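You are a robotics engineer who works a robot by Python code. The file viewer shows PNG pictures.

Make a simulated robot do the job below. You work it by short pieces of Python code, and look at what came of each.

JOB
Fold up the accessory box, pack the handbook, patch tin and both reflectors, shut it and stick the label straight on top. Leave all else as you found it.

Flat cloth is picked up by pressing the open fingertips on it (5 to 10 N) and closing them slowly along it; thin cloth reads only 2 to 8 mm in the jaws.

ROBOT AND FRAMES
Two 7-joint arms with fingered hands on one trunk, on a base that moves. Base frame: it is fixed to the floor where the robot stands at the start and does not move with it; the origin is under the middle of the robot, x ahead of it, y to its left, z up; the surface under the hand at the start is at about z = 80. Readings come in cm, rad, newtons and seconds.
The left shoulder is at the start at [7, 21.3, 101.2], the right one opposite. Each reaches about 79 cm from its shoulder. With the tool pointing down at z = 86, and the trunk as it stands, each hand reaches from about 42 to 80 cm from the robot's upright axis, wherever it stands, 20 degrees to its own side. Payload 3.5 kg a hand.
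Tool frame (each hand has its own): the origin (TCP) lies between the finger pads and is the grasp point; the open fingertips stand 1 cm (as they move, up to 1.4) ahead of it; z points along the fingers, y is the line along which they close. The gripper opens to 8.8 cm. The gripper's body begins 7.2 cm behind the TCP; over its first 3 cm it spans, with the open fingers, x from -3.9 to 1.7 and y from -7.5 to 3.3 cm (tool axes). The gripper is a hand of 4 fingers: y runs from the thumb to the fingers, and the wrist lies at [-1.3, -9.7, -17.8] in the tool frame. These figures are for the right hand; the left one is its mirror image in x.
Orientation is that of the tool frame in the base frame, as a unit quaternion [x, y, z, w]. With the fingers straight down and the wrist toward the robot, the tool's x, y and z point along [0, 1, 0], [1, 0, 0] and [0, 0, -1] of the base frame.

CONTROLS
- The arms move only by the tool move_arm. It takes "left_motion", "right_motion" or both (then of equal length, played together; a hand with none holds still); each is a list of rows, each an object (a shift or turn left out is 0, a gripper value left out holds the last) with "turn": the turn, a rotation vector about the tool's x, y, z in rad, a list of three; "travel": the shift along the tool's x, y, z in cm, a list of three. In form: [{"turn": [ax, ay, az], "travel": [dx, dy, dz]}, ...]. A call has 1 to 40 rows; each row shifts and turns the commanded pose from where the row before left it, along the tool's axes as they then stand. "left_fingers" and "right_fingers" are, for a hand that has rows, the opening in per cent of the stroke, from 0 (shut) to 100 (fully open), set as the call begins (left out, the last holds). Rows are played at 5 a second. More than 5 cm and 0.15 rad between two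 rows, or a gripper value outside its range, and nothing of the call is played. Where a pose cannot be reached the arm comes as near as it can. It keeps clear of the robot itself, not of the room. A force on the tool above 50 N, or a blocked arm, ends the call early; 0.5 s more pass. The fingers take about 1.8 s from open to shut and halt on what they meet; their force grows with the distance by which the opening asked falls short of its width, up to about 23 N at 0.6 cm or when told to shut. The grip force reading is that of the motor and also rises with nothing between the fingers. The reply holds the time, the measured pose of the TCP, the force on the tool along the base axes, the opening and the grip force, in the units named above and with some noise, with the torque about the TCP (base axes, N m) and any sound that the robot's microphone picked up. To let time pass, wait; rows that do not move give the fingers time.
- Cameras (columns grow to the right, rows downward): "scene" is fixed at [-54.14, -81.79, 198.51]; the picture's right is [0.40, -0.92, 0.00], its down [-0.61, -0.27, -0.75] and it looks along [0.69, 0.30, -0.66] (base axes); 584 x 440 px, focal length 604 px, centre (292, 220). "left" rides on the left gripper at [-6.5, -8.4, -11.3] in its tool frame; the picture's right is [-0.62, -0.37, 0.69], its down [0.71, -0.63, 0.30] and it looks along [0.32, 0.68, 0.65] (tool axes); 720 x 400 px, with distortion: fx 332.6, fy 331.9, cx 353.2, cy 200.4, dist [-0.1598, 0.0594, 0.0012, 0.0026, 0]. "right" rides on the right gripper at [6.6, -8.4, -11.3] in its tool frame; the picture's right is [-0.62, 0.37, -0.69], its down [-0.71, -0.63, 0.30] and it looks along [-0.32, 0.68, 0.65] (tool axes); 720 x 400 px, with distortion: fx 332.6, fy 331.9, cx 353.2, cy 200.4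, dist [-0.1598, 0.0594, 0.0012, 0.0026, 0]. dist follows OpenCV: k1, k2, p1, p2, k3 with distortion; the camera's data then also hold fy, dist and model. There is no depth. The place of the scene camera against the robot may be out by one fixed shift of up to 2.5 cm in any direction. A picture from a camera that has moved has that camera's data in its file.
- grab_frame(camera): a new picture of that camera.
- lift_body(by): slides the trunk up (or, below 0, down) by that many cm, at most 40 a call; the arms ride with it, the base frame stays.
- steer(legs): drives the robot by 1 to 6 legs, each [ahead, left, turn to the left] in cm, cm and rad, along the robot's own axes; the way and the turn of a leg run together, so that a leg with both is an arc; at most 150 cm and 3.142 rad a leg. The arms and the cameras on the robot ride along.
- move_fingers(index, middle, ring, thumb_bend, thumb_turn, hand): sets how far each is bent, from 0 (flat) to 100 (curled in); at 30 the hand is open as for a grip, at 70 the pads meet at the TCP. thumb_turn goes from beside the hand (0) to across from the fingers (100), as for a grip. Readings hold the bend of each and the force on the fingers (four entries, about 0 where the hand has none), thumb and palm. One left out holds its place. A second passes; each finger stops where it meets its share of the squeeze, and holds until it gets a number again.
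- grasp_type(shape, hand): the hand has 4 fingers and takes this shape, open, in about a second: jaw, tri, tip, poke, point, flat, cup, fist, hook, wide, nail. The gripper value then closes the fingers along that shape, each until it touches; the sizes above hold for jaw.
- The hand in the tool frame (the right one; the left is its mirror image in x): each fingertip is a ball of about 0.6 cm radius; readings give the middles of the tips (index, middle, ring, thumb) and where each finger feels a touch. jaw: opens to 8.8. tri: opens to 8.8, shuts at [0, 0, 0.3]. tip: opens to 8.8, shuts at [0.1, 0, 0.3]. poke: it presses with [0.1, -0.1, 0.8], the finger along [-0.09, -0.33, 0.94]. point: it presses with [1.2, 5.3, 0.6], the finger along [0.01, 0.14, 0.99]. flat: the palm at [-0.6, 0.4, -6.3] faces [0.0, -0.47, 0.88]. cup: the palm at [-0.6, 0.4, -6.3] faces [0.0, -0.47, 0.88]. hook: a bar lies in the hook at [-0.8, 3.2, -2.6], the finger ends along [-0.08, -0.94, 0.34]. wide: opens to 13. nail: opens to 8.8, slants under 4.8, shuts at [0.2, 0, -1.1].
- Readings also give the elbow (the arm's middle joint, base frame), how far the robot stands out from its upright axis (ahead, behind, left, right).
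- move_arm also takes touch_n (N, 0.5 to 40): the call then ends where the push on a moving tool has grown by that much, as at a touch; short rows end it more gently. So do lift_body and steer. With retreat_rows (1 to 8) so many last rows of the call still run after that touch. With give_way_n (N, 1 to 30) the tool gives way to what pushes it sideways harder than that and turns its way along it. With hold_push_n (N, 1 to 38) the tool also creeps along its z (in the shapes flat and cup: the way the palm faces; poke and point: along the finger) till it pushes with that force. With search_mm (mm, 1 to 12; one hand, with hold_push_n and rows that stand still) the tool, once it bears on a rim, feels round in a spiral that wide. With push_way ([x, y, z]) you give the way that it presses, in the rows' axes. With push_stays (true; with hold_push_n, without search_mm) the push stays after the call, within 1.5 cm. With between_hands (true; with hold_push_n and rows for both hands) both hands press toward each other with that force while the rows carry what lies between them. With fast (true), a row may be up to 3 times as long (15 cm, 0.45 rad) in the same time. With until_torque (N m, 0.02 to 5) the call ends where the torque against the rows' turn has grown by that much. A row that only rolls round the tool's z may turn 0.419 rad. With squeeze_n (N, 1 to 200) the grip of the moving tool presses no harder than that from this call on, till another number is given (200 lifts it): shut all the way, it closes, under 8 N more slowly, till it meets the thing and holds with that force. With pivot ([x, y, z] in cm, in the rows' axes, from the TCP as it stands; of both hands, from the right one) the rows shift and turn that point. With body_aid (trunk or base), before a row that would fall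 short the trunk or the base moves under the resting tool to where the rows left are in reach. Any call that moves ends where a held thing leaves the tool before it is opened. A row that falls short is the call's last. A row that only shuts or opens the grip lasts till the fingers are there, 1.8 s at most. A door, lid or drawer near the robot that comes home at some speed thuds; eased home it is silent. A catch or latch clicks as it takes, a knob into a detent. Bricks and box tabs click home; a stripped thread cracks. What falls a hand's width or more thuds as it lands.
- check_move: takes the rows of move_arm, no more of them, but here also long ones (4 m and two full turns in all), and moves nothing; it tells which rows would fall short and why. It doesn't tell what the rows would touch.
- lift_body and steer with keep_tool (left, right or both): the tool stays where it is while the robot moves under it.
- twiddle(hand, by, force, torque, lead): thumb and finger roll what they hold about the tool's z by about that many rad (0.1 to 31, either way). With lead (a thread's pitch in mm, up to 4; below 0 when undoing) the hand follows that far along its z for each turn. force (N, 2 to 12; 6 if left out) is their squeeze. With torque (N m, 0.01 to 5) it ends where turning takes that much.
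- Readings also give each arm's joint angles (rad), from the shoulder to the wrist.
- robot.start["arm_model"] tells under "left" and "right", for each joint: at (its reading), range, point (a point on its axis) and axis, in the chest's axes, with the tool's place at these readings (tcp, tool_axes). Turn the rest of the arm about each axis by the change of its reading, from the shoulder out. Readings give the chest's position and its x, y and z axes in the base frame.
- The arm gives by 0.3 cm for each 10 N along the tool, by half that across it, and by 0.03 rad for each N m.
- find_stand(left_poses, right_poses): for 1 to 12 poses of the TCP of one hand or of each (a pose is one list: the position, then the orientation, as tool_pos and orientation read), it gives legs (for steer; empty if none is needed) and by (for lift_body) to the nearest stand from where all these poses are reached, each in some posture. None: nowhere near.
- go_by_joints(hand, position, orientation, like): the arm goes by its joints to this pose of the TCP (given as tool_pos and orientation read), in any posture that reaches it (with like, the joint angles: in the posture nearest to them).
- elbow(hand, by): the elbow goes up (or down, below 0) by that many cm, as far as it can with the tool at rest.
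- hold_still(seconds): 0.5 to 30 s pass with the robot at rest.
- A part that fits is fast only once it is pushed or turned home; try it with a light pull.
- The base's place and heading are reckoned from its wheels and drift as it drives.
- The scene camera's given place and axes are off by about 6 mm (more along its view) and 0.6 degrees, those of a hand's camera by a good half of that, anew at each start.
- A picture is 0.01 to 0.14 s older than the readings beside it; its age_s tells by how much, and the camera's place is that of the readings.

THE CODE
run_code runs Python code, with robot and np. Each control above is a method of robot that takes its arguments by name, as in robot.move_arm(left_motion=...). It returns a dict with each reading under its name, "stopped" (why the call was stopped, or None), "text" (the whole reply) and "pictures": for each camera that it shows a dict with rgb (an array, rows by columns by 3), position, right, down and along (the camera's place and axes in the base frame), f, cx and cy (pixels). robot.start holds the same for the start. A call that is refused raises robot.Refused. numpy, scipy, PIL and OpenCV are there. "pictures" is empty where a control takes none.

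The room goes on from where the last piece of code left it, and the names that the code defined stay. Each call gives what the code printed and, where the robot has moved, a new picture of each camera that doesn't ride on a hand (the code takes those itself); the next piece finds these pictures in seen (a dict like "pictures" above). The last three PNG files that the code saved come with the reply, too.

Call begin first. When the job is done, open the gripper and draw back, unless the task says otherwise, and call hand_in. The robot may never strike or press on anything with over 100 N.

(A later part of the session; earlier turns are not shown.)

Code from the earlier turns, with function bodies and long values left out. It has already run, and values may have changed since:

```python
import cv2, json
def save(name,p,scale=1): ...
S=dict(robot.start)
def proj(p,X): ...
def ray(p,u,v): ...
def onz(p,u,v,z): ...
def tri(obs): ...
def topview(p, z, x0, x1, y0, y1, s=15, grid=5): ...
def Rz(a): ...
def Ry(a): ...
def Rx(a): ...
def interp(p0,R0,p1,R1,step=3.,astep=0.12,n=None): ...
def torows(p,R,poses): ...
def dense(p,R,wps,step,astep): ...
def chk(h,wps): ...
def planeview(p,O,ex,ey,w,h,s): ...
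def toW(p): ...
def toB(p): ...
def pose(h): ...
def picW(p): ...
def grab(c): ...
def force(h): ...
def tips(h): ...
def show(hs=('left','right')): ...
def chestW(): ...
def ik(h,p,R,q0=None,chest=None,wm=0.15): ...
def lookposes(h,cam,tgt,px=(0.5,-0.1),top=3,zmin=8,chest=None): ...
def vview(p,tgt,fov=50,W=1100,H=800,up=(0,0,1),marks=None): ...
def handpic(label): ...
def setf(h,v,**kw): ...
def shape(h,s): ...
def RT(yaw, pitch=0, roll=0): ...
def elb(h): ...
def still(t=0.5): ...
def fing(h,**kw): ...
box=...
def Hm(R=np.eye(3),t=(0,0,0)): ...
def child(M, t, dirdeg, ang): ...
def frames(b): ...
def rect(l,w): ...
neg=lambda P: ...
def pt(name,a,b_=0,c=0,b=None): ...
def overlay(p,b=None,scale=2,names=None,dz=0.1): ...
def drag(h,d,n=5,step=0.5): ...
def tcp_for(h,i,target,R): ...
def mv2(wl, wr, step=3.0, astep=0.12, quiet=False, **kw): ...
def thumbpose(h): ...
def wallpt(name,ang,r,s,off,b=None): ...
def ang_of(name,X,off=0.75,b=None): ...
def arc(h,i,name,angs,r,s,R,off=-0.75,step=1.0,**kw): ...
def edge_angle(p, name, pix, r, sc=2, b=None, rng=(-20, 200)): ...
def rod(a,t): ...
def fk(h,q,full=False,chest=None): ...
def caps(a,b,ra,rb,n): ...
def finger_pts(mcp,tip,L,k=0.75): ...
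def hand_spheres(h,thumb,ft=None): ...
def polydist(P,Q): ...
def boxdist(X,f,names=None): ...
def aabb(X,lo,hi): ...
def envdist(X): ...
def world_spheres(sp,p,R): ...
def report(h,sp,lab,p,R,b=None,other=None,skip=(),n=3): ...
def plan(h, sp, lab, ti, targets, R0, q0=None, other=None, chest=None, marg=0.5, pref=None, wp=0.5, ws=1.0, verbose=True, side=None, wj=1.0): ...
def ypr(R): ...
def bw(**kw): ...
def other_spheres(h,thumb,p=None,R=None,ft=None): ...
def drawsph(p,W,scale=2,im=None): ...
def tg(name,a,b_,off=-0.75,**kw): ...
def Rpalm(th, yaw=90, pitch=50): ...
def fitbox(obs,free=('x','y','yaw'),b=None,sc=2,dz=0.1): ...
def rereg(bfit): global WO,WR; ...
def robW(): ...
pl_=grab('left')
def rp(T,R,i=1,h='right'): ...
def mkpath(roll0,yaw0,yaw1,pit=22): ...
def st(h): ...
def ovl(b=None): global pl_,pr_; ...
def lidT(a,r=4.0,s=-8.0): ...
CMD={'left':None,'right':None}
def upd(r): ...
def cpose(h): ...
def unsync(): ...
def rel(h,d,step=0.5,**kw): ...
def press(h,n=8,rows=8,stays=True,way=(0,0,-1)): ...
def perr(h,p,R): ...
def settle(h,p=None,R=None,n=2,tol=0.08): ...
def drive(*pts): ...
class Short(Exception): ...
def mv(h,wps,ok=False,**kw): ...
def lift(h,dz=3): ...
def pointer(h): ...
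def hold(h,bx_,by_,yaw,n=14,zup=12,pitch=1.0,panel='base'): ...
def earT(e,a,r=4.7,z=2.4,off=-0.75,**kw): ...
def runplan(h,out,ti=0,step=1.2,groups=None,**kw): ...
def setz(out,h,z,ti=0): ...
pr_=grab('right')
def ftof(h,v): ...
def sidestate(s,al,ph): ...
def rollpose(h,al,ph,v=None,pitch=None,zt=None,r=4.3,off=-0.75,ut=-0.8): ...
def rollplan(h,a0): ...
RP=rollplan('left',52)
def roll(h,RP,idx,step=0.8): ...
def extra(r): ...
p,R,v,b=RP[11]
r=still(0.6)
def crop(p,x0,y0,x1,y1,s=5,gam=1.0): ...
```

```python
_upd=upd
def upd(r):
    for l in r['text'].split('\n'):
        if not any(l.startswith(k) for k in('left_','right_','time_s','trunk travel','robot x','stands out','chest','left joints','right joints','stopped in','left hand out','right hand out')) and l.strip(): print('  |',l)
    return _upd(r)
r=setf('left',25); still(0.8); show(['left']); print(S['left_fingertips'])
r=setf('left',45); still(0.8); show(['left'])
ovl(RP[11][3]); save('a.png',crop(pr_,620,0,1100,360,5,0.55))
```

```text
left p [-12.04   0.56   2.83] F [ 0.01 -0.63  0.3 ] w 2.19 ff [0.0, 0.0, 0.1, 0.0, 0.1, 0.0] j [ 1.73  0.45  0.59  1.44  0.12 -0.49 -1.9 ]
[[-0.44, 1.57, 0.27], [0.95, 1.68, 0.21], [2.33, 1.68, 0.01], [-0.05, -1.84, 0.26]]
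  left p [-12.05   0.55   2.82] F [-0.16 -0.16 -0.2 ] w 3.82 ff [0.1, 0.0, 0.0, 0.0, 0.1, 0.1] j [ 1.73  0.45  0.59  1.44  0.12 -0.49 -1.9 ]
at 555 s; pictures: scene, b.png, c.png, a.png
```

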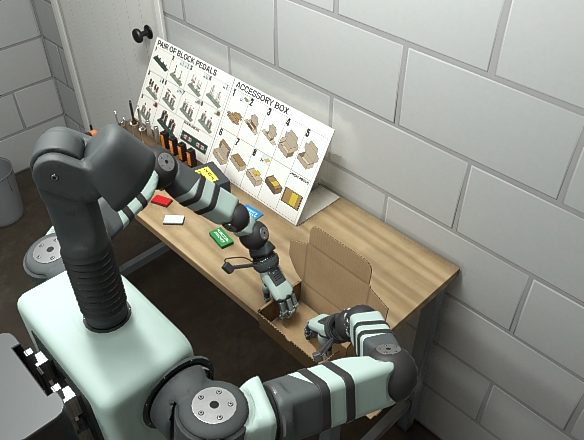

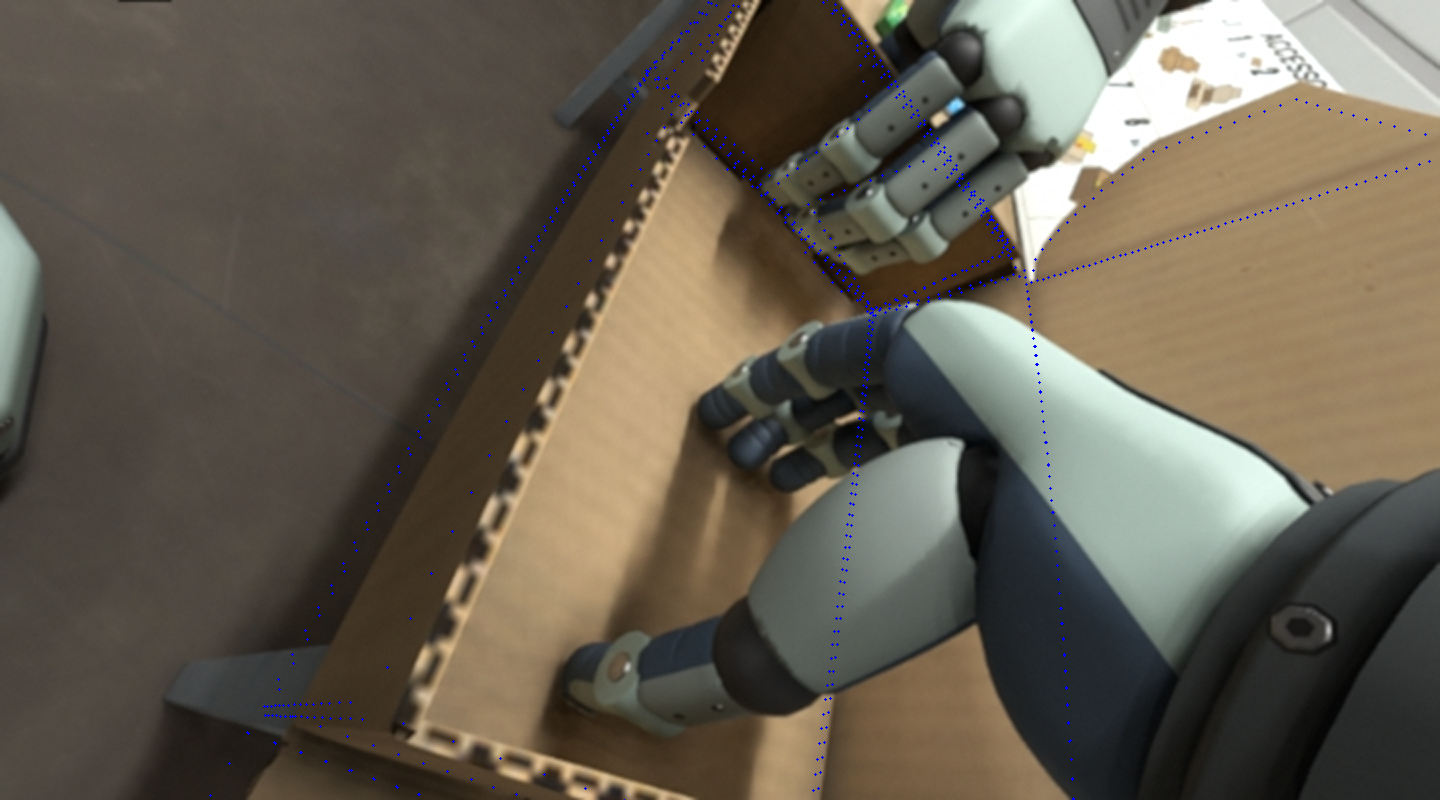

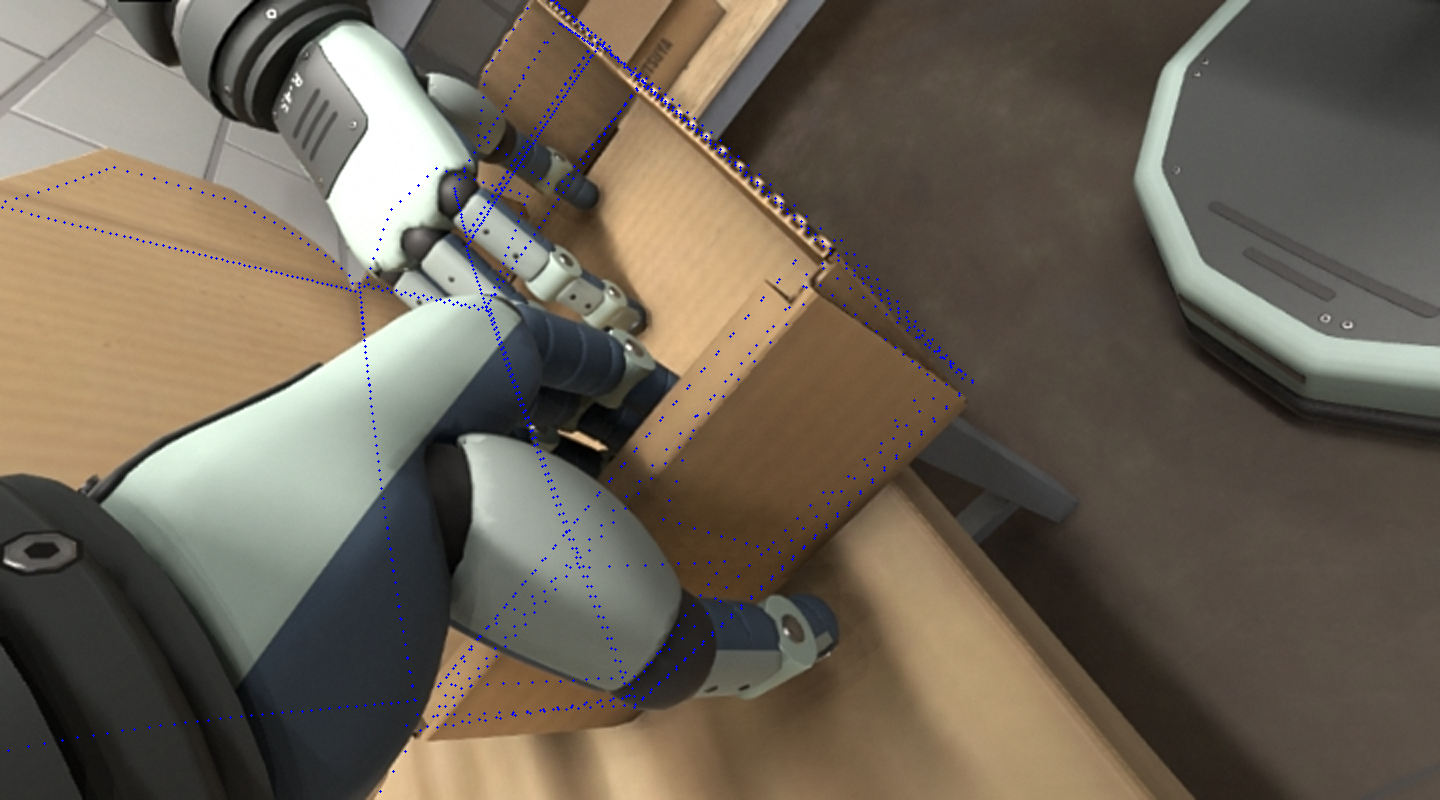

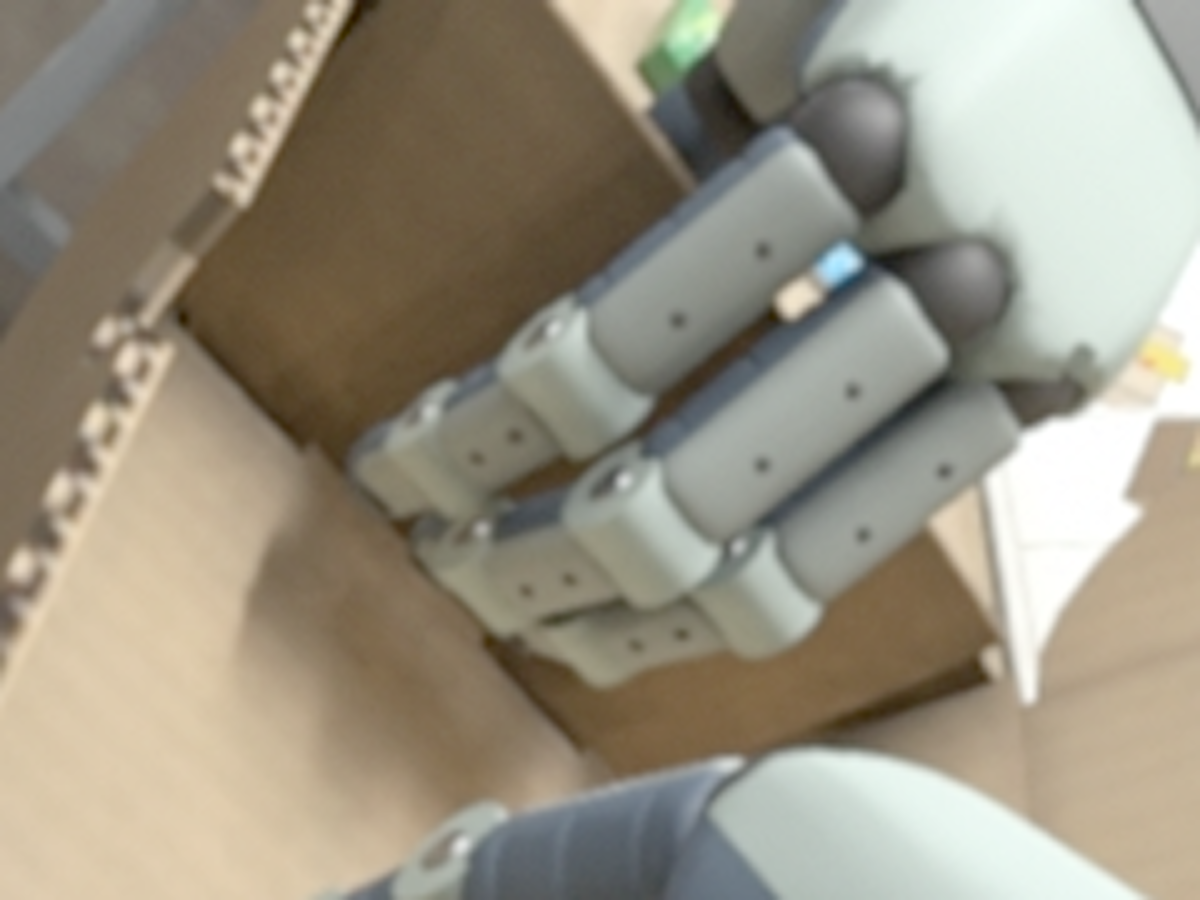

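```python
box.update(L=90,L2=90,L3=90,F=89,B=81,FL=90,BL=90)
lift('left',9); mv('left',[([-16,14,16],RT(-60))])
lift('right',9)
tgt=pt('base',0,10,0.3)
c=lookposes('right',pt('base',-4,-3,15),tgt,px=(0.55,-0.15),zmin=8.5,top=4)
spr,labr=hand_spheres('right','auto')
for o in c: print(o[1],ypr(o[2]),o[3],o[4],report('right',spr,labr,o[1],o[2]))
```

```text
left p [-15.92  13.7   15.72] F [0.22 0.29 0.7 ] w 3.83 ff [0.0, 0.0, 0.0, 0.0, 0.0, 0.1] j [ 2.37  1.06  0.38  1.98  0.36 -0.27 -1.68]
[-5.54 -2.57  9.38] [ 95.   9. -27.] 0.49720502037982817 0.5878171484654973 t2/DL 0.4 f2/DL 0.9 t3/lid 1.0
[-6.78 -1.06 10.3 ] [107.   3. -36.] 0.4511347590246946 0.8264164595510894 t3/lid 1.7 th/lid 2.0 t2/DL 2.8
[-8.41  0.23 10.88] [118.  -4. -43.] 0.40230014714894424 1.0754136588280998 t3/lid 2.8 th/lid 3.2 t0/L 3.7
[-10.33   1.19  11.1 ] [128. -12. -49.] 0.3500958644441914 1.3289591526855153 t0/L 3.7 t0/L2 3.7 f0/L 4.0
at 560 s; pictures: scene
```

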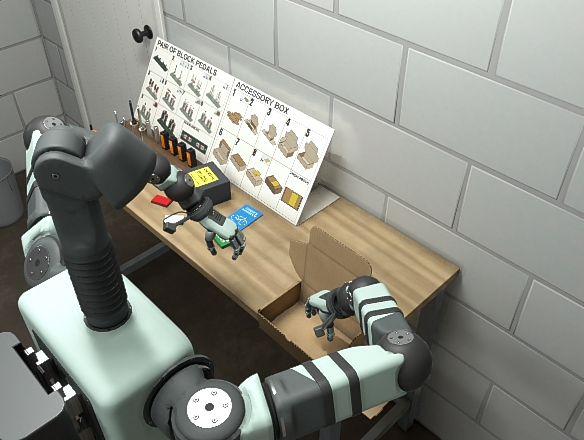

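```python
mv('left',[([-18,22,16],RT(-40))])
w=([-11,-3,9],RT(95,-12)); print(report('right',spr,labr,np.array(w[0]),w[1]))
mv('right',[w],step=2)
pr_=grab('right'); q=vview(pr_,pt('base',0,10,2),fov=50,W=1300,H=900); q['rgb']=(255*(q['rgb']/255.)**0.6).astype(np.uint8)
save('a.png',q); save('b.png',overlay(pr_))
```

```text
left p [-18.04  21.51  15.71] F [-0.32 -0.01 -0.3 ] w 3.83 ff [0.1, 0.0, 0.0, 0.0, 0.0, 0.0] j [ 2.75  1.44  0.17  2.04  0.68 -0.09 -1.69]
t1/L 0.5 t1/L2 0.5 t0/L2 0.5
  right p [-11.24  -3.14   7.81] F [-0.61  0.53  1.4 ] w 6.62 ff [0.0, 1.2, 0.0, 0.0, 0.1, 0.1] j [ 1.6  -0.18  1.    0.91  0.68 -0.57 -1.92]
at 564 s; pictures: scene, a.png, b.png
```

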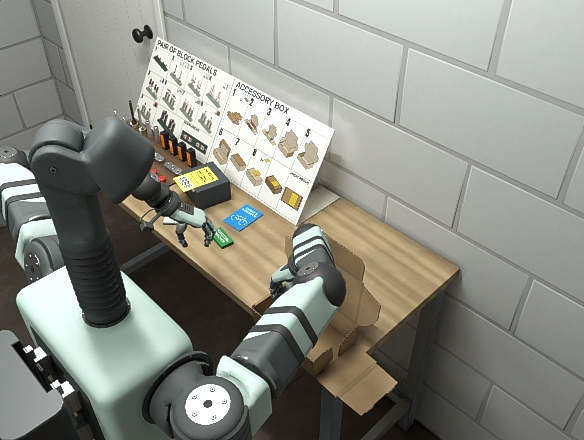

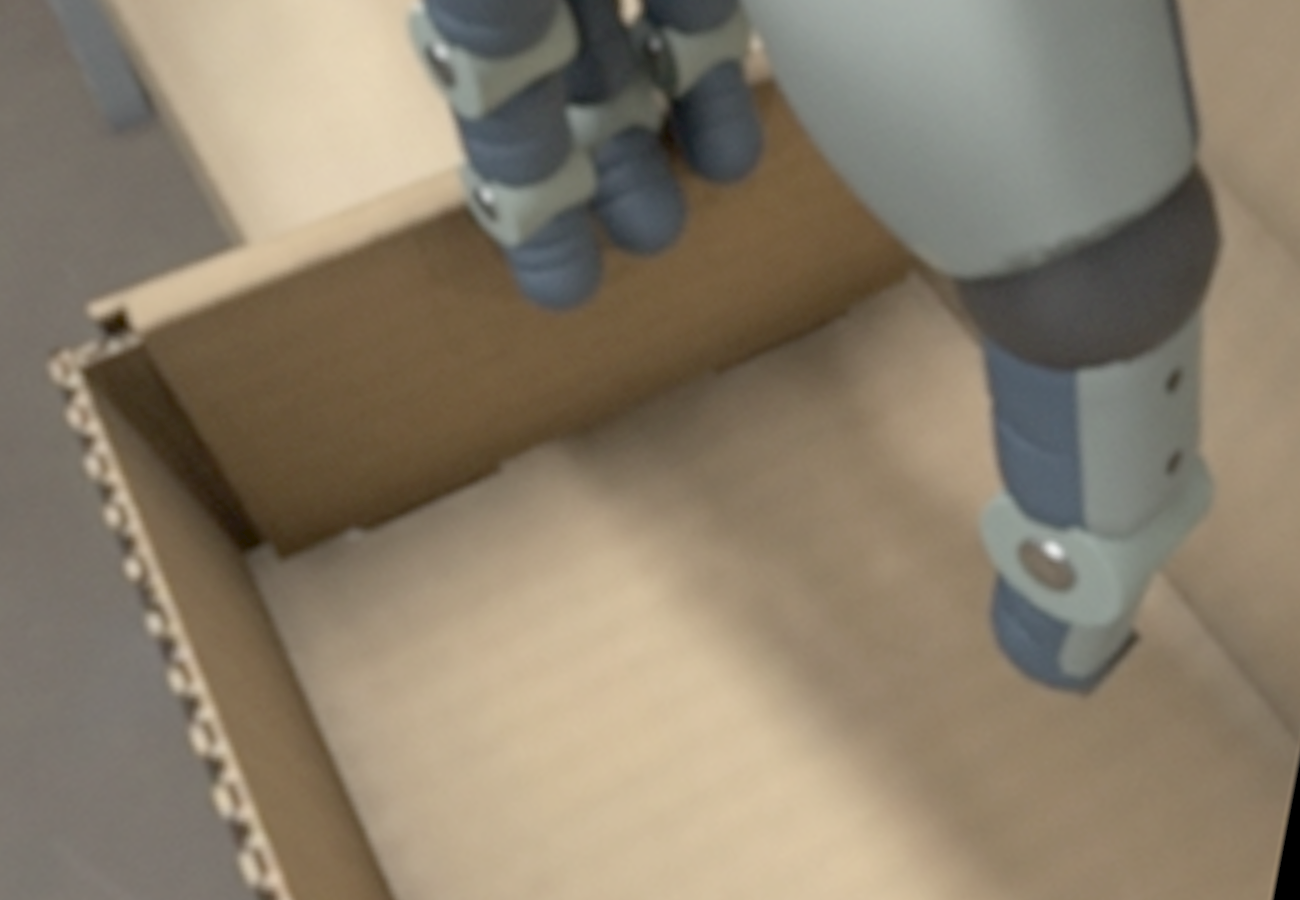

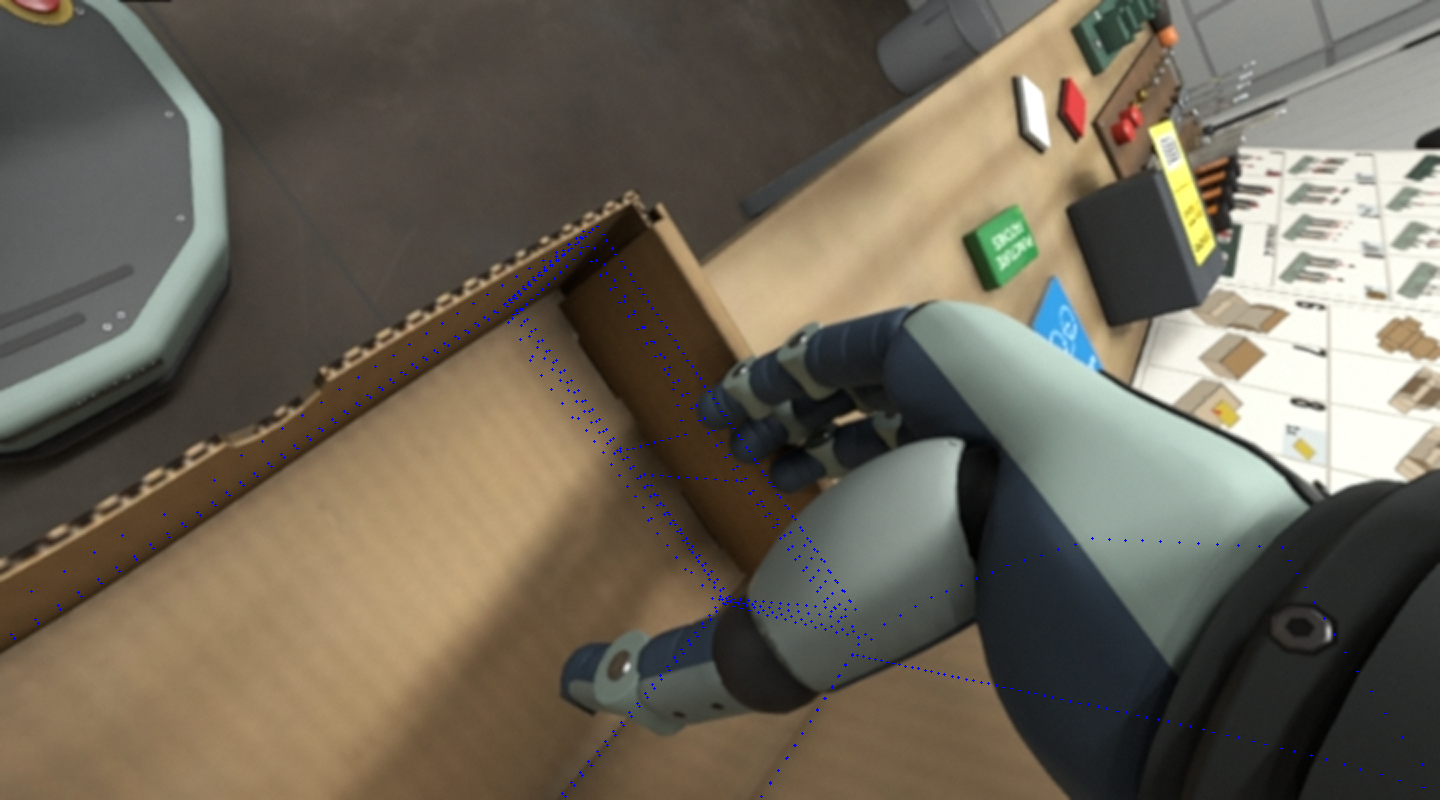

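```python
def lift(h,dz=3):
    z=pose(h)[0][2]+dz
    for i in range(4):
        p,R=pose(h); CMD[h]=None
        if i and z-p[2]<0.2: break
        r=mv(h,[([p[0],p[1],z],R)],step=1.5,quiet=True,ok=True)
    CMD[h]=None
CMD['right']=None; rel('right',[0,-1.5,1.5],step=0.7,quiet=True); lift('right',4)
mv('right',[([-16,-24,15],RT(40))])
mv('left',[([-16,12,16],RT(-25))])
ovl()
```

```text
right p [-16.02 -23.79  14.81] F [-0.82 -0.08  0.6 ] w 6.62 ff [0.0, 0.0, 0.0, 0.1, 0.0, 0.0] j [ 1.7   0.85  1.21  2.05  0.67  0.3  -1.25]
  left p [-15.89  11.8   15.77] F [-0.47 -0.17  0.8 ] w 3.83 ff [0.1, 0.0, 0.0, 0.1, 0.1, 0.0] j [ 2.3   1.    0.43  2.2   0.41  0.33 -1.05]
at 570 s; pictures: scene, b.png, c.png
```

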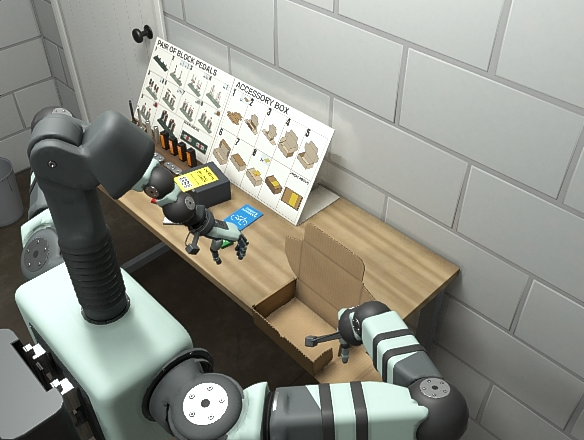

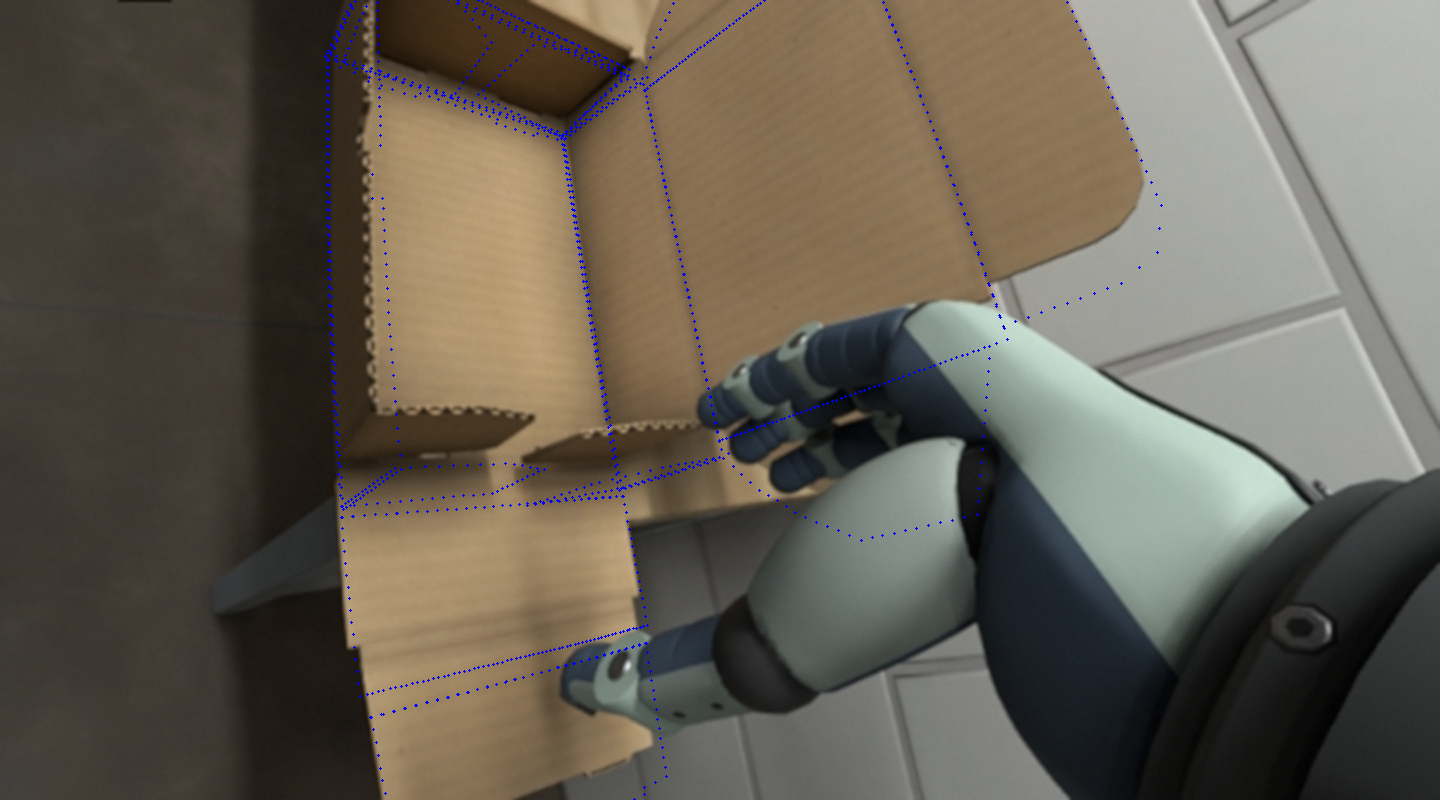

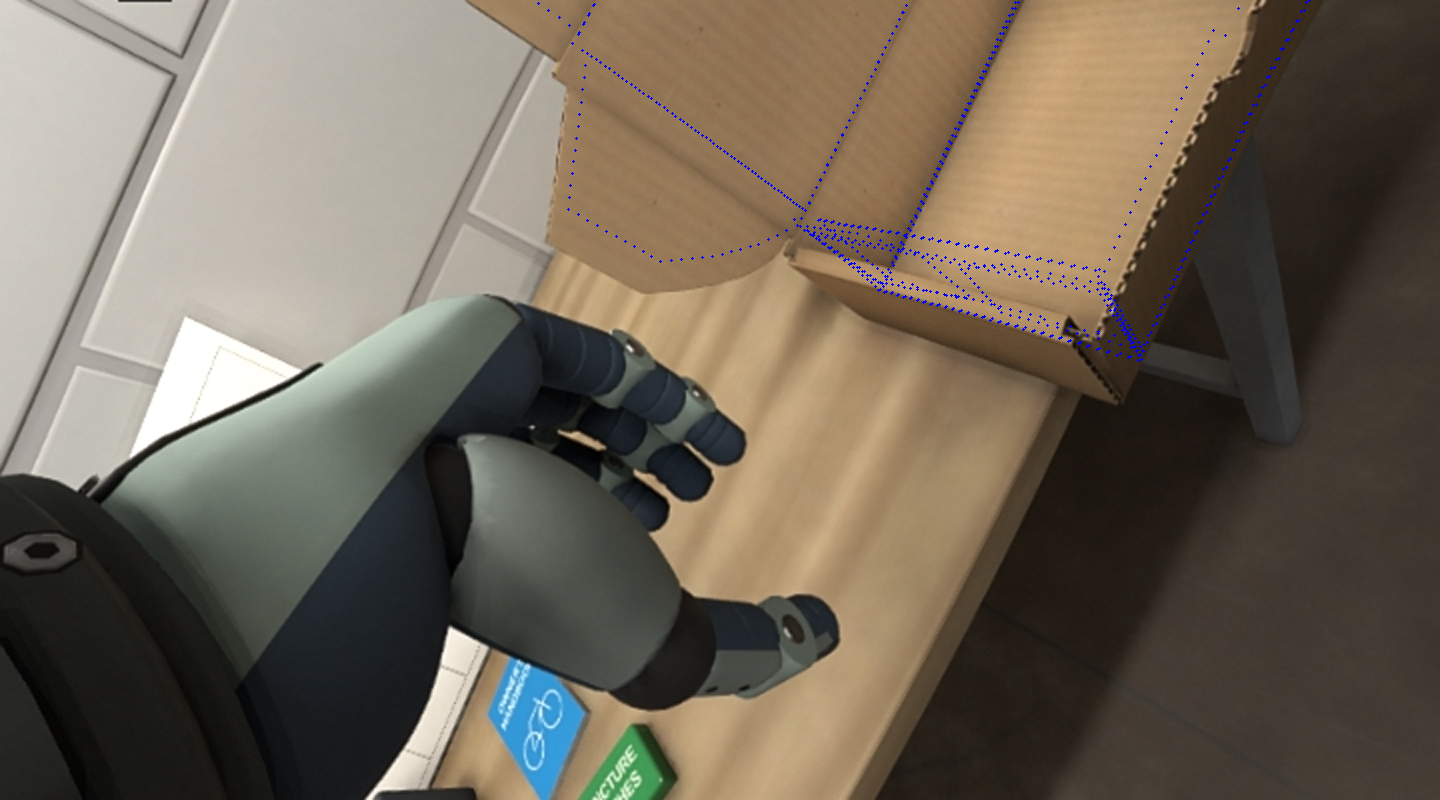

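```python
import inspect
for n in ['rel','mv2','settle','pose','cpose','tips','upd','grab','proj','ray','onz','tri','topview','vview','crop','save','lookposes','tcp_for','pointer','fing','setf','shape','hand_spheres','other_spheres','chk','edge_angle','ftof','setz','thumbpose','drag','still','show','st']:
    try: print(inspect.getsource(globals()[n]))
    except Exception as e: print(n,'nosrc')
ovl()
```

```text
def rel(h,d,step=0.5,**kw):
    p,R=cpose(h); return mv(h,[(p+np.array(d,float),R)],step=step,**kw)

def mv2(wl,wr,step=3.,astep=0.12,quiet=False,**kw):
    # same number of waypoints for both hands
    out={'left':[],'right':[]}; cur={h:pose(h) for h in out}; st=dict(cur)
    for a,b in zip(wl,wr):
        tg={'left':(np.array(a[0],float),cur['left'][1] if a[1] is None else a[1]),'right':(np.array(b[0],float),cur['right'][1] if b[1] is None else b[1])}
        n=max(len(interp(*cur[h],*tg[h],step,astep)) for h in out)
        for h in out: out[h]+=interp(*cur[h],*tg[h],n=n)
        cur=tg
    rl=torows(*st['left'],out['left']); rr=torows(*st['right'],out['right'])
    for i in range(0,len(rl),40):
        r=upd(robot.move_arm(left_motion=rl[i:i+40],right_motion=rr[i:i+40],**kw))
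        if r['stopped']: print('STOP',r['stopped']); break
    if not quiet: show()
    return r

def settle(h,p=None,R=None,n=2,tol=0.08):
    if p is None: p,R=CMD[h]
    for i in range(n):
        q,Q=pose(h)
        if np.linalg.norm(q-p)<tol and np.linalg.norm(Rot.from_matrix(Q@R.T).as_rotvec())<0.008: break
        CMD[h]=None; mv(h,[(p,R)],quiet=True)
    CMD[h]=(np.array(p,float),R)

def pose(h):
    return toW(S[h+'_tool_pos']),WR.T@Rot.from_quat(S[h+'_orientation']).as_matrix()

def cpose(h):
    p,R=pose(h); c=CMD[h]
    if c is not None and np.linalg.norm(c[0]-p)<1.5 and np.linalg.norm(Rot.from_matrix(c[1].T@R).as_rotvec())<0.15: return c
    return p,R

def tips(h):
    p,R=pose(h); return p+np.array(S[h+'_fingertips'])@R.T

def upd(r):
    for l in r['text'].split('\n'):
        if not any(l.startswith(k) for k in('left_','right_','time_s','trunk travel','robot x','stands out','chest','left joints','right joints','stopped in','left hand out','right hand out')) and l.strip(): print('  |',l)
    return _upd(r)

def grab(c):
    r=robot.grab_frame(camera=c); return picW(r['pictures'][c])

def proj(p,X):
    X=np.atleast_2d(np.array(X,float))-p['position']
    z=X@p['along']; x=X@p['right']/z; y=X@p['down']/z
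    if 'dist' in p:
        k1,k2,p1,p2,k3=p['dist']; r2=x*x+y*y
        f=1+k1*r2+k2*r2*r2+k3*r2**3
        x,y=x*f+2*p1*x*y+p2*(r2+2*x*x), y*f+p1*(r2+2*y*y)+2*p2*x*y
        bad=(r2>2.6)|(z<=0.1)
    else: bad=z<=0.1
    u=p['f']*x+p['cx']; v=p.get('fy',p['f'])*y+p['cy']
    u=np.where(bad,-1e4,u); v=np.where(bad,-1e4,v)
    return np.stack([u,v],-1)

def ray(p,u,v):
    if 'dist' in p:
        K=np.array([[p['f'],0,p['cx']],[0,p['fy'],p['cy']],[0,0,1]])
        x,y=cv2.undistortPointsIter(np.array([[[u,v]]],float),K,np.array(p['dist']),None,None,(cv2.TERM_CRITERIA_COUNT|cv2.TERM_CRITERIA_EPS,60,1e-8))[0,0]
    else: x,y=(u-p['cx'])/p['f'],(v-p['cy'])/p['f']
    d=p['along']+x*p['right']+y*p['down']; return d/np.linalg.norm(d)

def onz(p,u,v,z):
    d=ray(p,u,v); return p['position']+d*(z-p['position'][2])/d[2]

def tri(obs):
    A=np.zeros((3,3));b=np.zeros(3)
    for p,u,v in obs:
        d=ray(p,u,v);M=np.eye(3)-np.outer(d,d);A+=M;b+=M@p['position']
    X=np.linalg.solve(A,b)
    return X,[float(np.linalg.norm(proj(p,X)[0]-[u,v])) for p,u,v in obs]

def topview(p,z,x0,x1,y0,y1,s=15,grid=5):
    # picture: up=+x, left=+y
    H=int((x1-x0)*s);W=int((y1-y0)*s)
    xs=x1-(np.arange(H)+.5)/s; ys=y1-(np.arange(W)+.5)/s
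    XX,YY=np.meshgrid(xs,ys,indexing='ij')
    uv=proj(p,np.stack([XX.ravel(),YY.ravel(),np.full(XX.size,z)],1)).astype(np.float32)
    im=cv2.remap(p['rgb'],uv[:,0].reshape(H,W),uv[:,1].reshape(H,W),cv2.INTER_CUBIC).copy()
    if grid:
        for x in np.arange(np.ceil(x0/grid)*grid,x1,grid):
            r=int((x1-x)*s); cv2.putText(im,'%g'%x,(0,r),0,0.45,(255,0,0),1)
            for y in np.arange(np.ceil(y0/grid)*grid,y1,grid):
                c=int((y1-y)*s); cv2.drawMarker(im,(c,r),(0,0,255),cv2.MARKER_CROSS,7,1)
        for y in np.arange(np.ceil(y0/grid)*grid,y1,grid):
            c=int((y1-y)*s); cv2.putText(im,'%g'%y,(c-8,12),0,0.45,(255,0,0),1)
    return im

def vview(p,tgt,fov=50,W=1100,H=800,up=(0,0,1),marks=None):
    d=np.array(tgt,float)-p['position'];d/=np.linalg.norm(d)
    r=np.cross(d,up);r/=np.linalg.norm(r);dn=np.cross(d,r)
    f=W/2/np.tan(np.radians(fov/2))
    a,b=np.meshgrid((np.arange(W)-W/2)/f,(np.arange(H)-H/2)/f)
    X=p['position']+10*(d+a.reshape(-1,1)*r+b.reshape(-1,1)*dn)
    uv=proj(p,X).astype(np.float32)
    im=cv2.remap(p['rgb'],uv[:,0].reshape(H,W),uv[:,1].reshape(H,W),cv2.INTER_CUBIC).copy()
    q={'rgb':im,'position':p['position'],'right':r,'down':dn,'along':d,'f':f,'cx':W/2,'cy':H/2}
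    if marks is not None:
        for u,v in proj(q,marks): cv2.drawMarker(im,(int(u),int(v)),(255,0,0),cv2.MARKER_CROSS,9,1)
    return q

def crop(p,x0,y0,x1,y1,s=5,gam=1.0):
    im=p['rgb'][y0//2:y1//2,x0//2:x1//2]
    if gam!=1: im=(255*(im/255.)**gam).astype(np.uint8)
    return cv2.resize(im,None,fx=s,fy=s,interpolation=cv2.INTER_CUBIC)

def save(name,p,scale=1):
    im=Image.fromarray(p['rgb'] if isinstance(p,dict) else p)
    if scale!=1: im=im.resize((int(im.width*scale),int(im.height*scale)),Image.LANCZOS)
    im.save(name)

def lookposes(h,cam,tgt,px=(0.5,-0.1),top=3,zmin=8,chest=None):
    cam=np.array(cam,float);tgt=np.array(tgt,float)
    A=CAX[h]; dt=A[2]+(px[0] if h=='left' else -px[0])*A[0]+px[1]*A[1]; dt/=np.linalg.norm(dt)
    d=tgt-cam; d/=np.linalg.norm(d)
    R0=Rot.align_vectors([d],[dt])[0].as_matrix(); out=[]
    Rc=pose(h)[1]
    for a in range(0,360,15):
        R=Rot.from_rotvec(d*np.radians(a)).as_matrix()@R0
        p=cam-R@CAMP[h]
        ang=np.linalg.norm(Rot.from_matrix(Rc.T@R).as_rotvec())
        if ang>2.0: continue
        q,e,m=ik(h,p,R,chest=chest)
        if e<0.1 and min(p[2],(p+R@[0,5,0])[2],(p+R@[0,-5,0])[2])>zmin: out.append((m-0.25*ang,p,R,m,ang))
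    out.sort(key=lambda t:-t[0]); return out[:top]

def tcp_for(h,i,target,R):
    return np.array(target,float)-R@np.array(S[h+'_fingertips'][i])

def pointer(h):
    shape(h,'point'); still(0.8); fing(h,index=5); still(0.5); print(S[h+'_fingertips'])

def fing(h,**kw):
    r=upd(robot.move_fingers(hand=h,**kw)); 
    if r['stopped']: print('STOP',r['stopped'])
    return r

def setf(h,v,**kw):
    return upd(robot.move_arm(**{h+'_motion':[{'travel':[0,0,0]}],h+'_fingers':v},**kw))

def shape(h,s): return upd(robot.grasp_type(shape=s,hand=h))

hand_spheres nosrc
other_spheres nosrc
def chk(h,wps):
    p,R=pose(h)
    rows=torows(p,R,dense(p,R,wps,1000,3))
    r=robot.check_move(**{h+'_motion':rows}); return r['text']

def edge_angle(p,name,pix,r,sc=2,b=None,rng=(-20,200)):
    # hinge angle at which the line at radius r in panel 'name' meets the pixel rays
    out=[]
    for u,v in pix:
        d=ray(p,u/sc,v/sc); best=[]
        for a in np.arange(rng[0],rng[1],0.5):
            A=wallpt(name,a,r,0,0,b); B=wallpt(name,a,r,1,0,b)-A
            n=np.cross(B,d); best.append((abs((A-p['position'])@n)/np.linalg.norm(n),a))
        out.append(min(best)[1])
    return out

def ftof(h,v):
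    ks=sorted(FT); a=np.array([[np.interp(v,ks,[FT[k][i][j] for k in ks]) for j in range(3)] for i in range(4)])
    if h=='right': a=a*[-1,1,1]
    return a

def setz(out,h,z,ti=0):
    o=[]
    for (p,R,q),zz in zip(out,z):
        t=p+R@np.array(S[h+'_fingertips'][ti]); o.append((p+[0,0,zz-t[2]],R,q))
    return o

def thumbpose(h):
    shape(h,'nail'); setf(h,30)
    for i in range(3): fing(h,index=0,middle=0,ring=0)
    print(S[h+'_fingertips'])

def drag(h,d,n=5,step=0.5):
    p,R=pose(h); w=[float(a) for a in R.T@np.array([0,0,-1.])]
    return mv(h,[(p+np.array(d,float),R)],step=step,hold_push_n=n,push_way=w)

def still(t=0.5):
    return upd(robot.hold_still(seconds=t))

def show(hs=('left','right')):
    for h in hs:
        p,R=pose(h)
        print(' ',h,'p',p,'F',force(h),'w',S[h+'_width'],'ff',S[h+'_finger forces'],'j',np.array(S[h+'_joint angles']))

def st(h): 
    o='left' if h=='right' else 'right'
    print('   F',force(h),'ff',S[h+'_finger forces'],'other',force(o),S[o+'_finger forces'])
at 570 s; pictures: b.png, c.png
```

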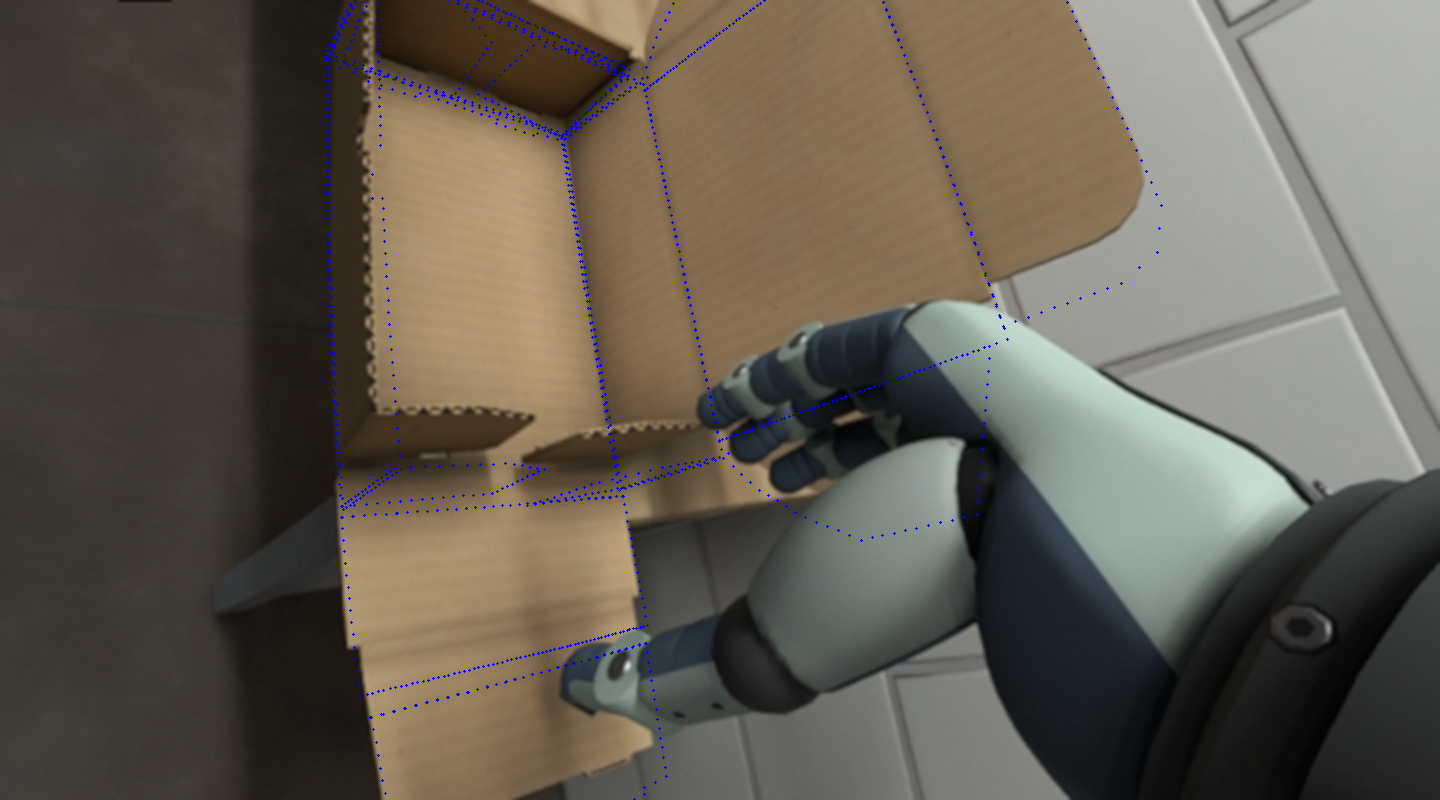

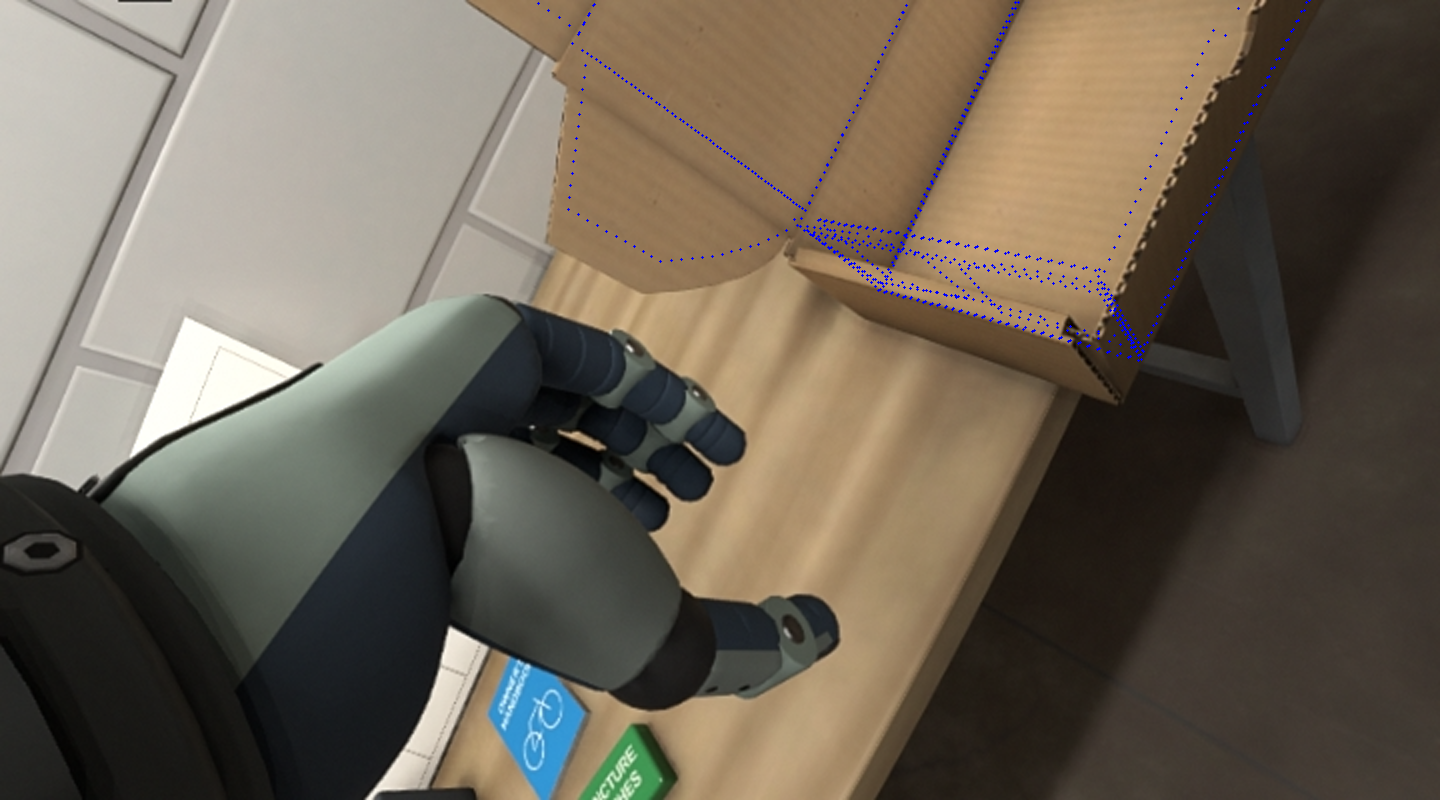

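```python
obs=[(pr_,'R',6.4,-6.75,347,647),(pr_,'F',6.43,10.55,374,412),(pr_,'FR',6.25,-4.6,533,416),(pl_,'L',0,6.75,1120,402),(pl_,'DL',5.55,-10.2,547,243),(pl_,'DL',5.55,-5.6,645,293),(pl_,'F',6.43,-10.55,1103,337)]
print(pt('R',6.4,-6.75),pt('R',6.4,6.75),pt('F',6.43,10.55),pt('FR',6.25,-4.6),pt('FR',6.25,4.6),pt('L',0,6.75),pt('L',0,-6.75),pt('DL',5.55,-10.2))
```

```text
[-19.26 -26.9    0.15] [ -5.78 -27.67   0.15] [-18.96 -20.21   6.58] [-12.68 -20.44   4.86] [-12.52 -20.45  -4.34] [-17.66   1.15   0.15] [-4.18  0.39  0.15] [-1.89  4.71 16.64]
at 570 s; pictures: none, as the robot has not moved
```

```python
bf=fitbox(obs,free=('x','y','yaw','F','FR','lid'))
save('b.png',overlay(pr_,bf)); save('c.png',overlay(pl_,bf))
```

```text
{'x': np.float64(-11.51), 'y': np.float64(-8.38), 'yaw': np.float64(-3.53), 'F': np.float64(82.86), 'FR': np.float64(92.77), 'lid': np.float64(1.96)} res [[1.3, 0.1], [-2.2, 1.1], [-1.1, 0.2], [1.4, -1.6], [0.4, 1.5], [-1.5, 1.1], [-2.5, -0.4]]
at 570 s; pictures: b.png, c.png
```

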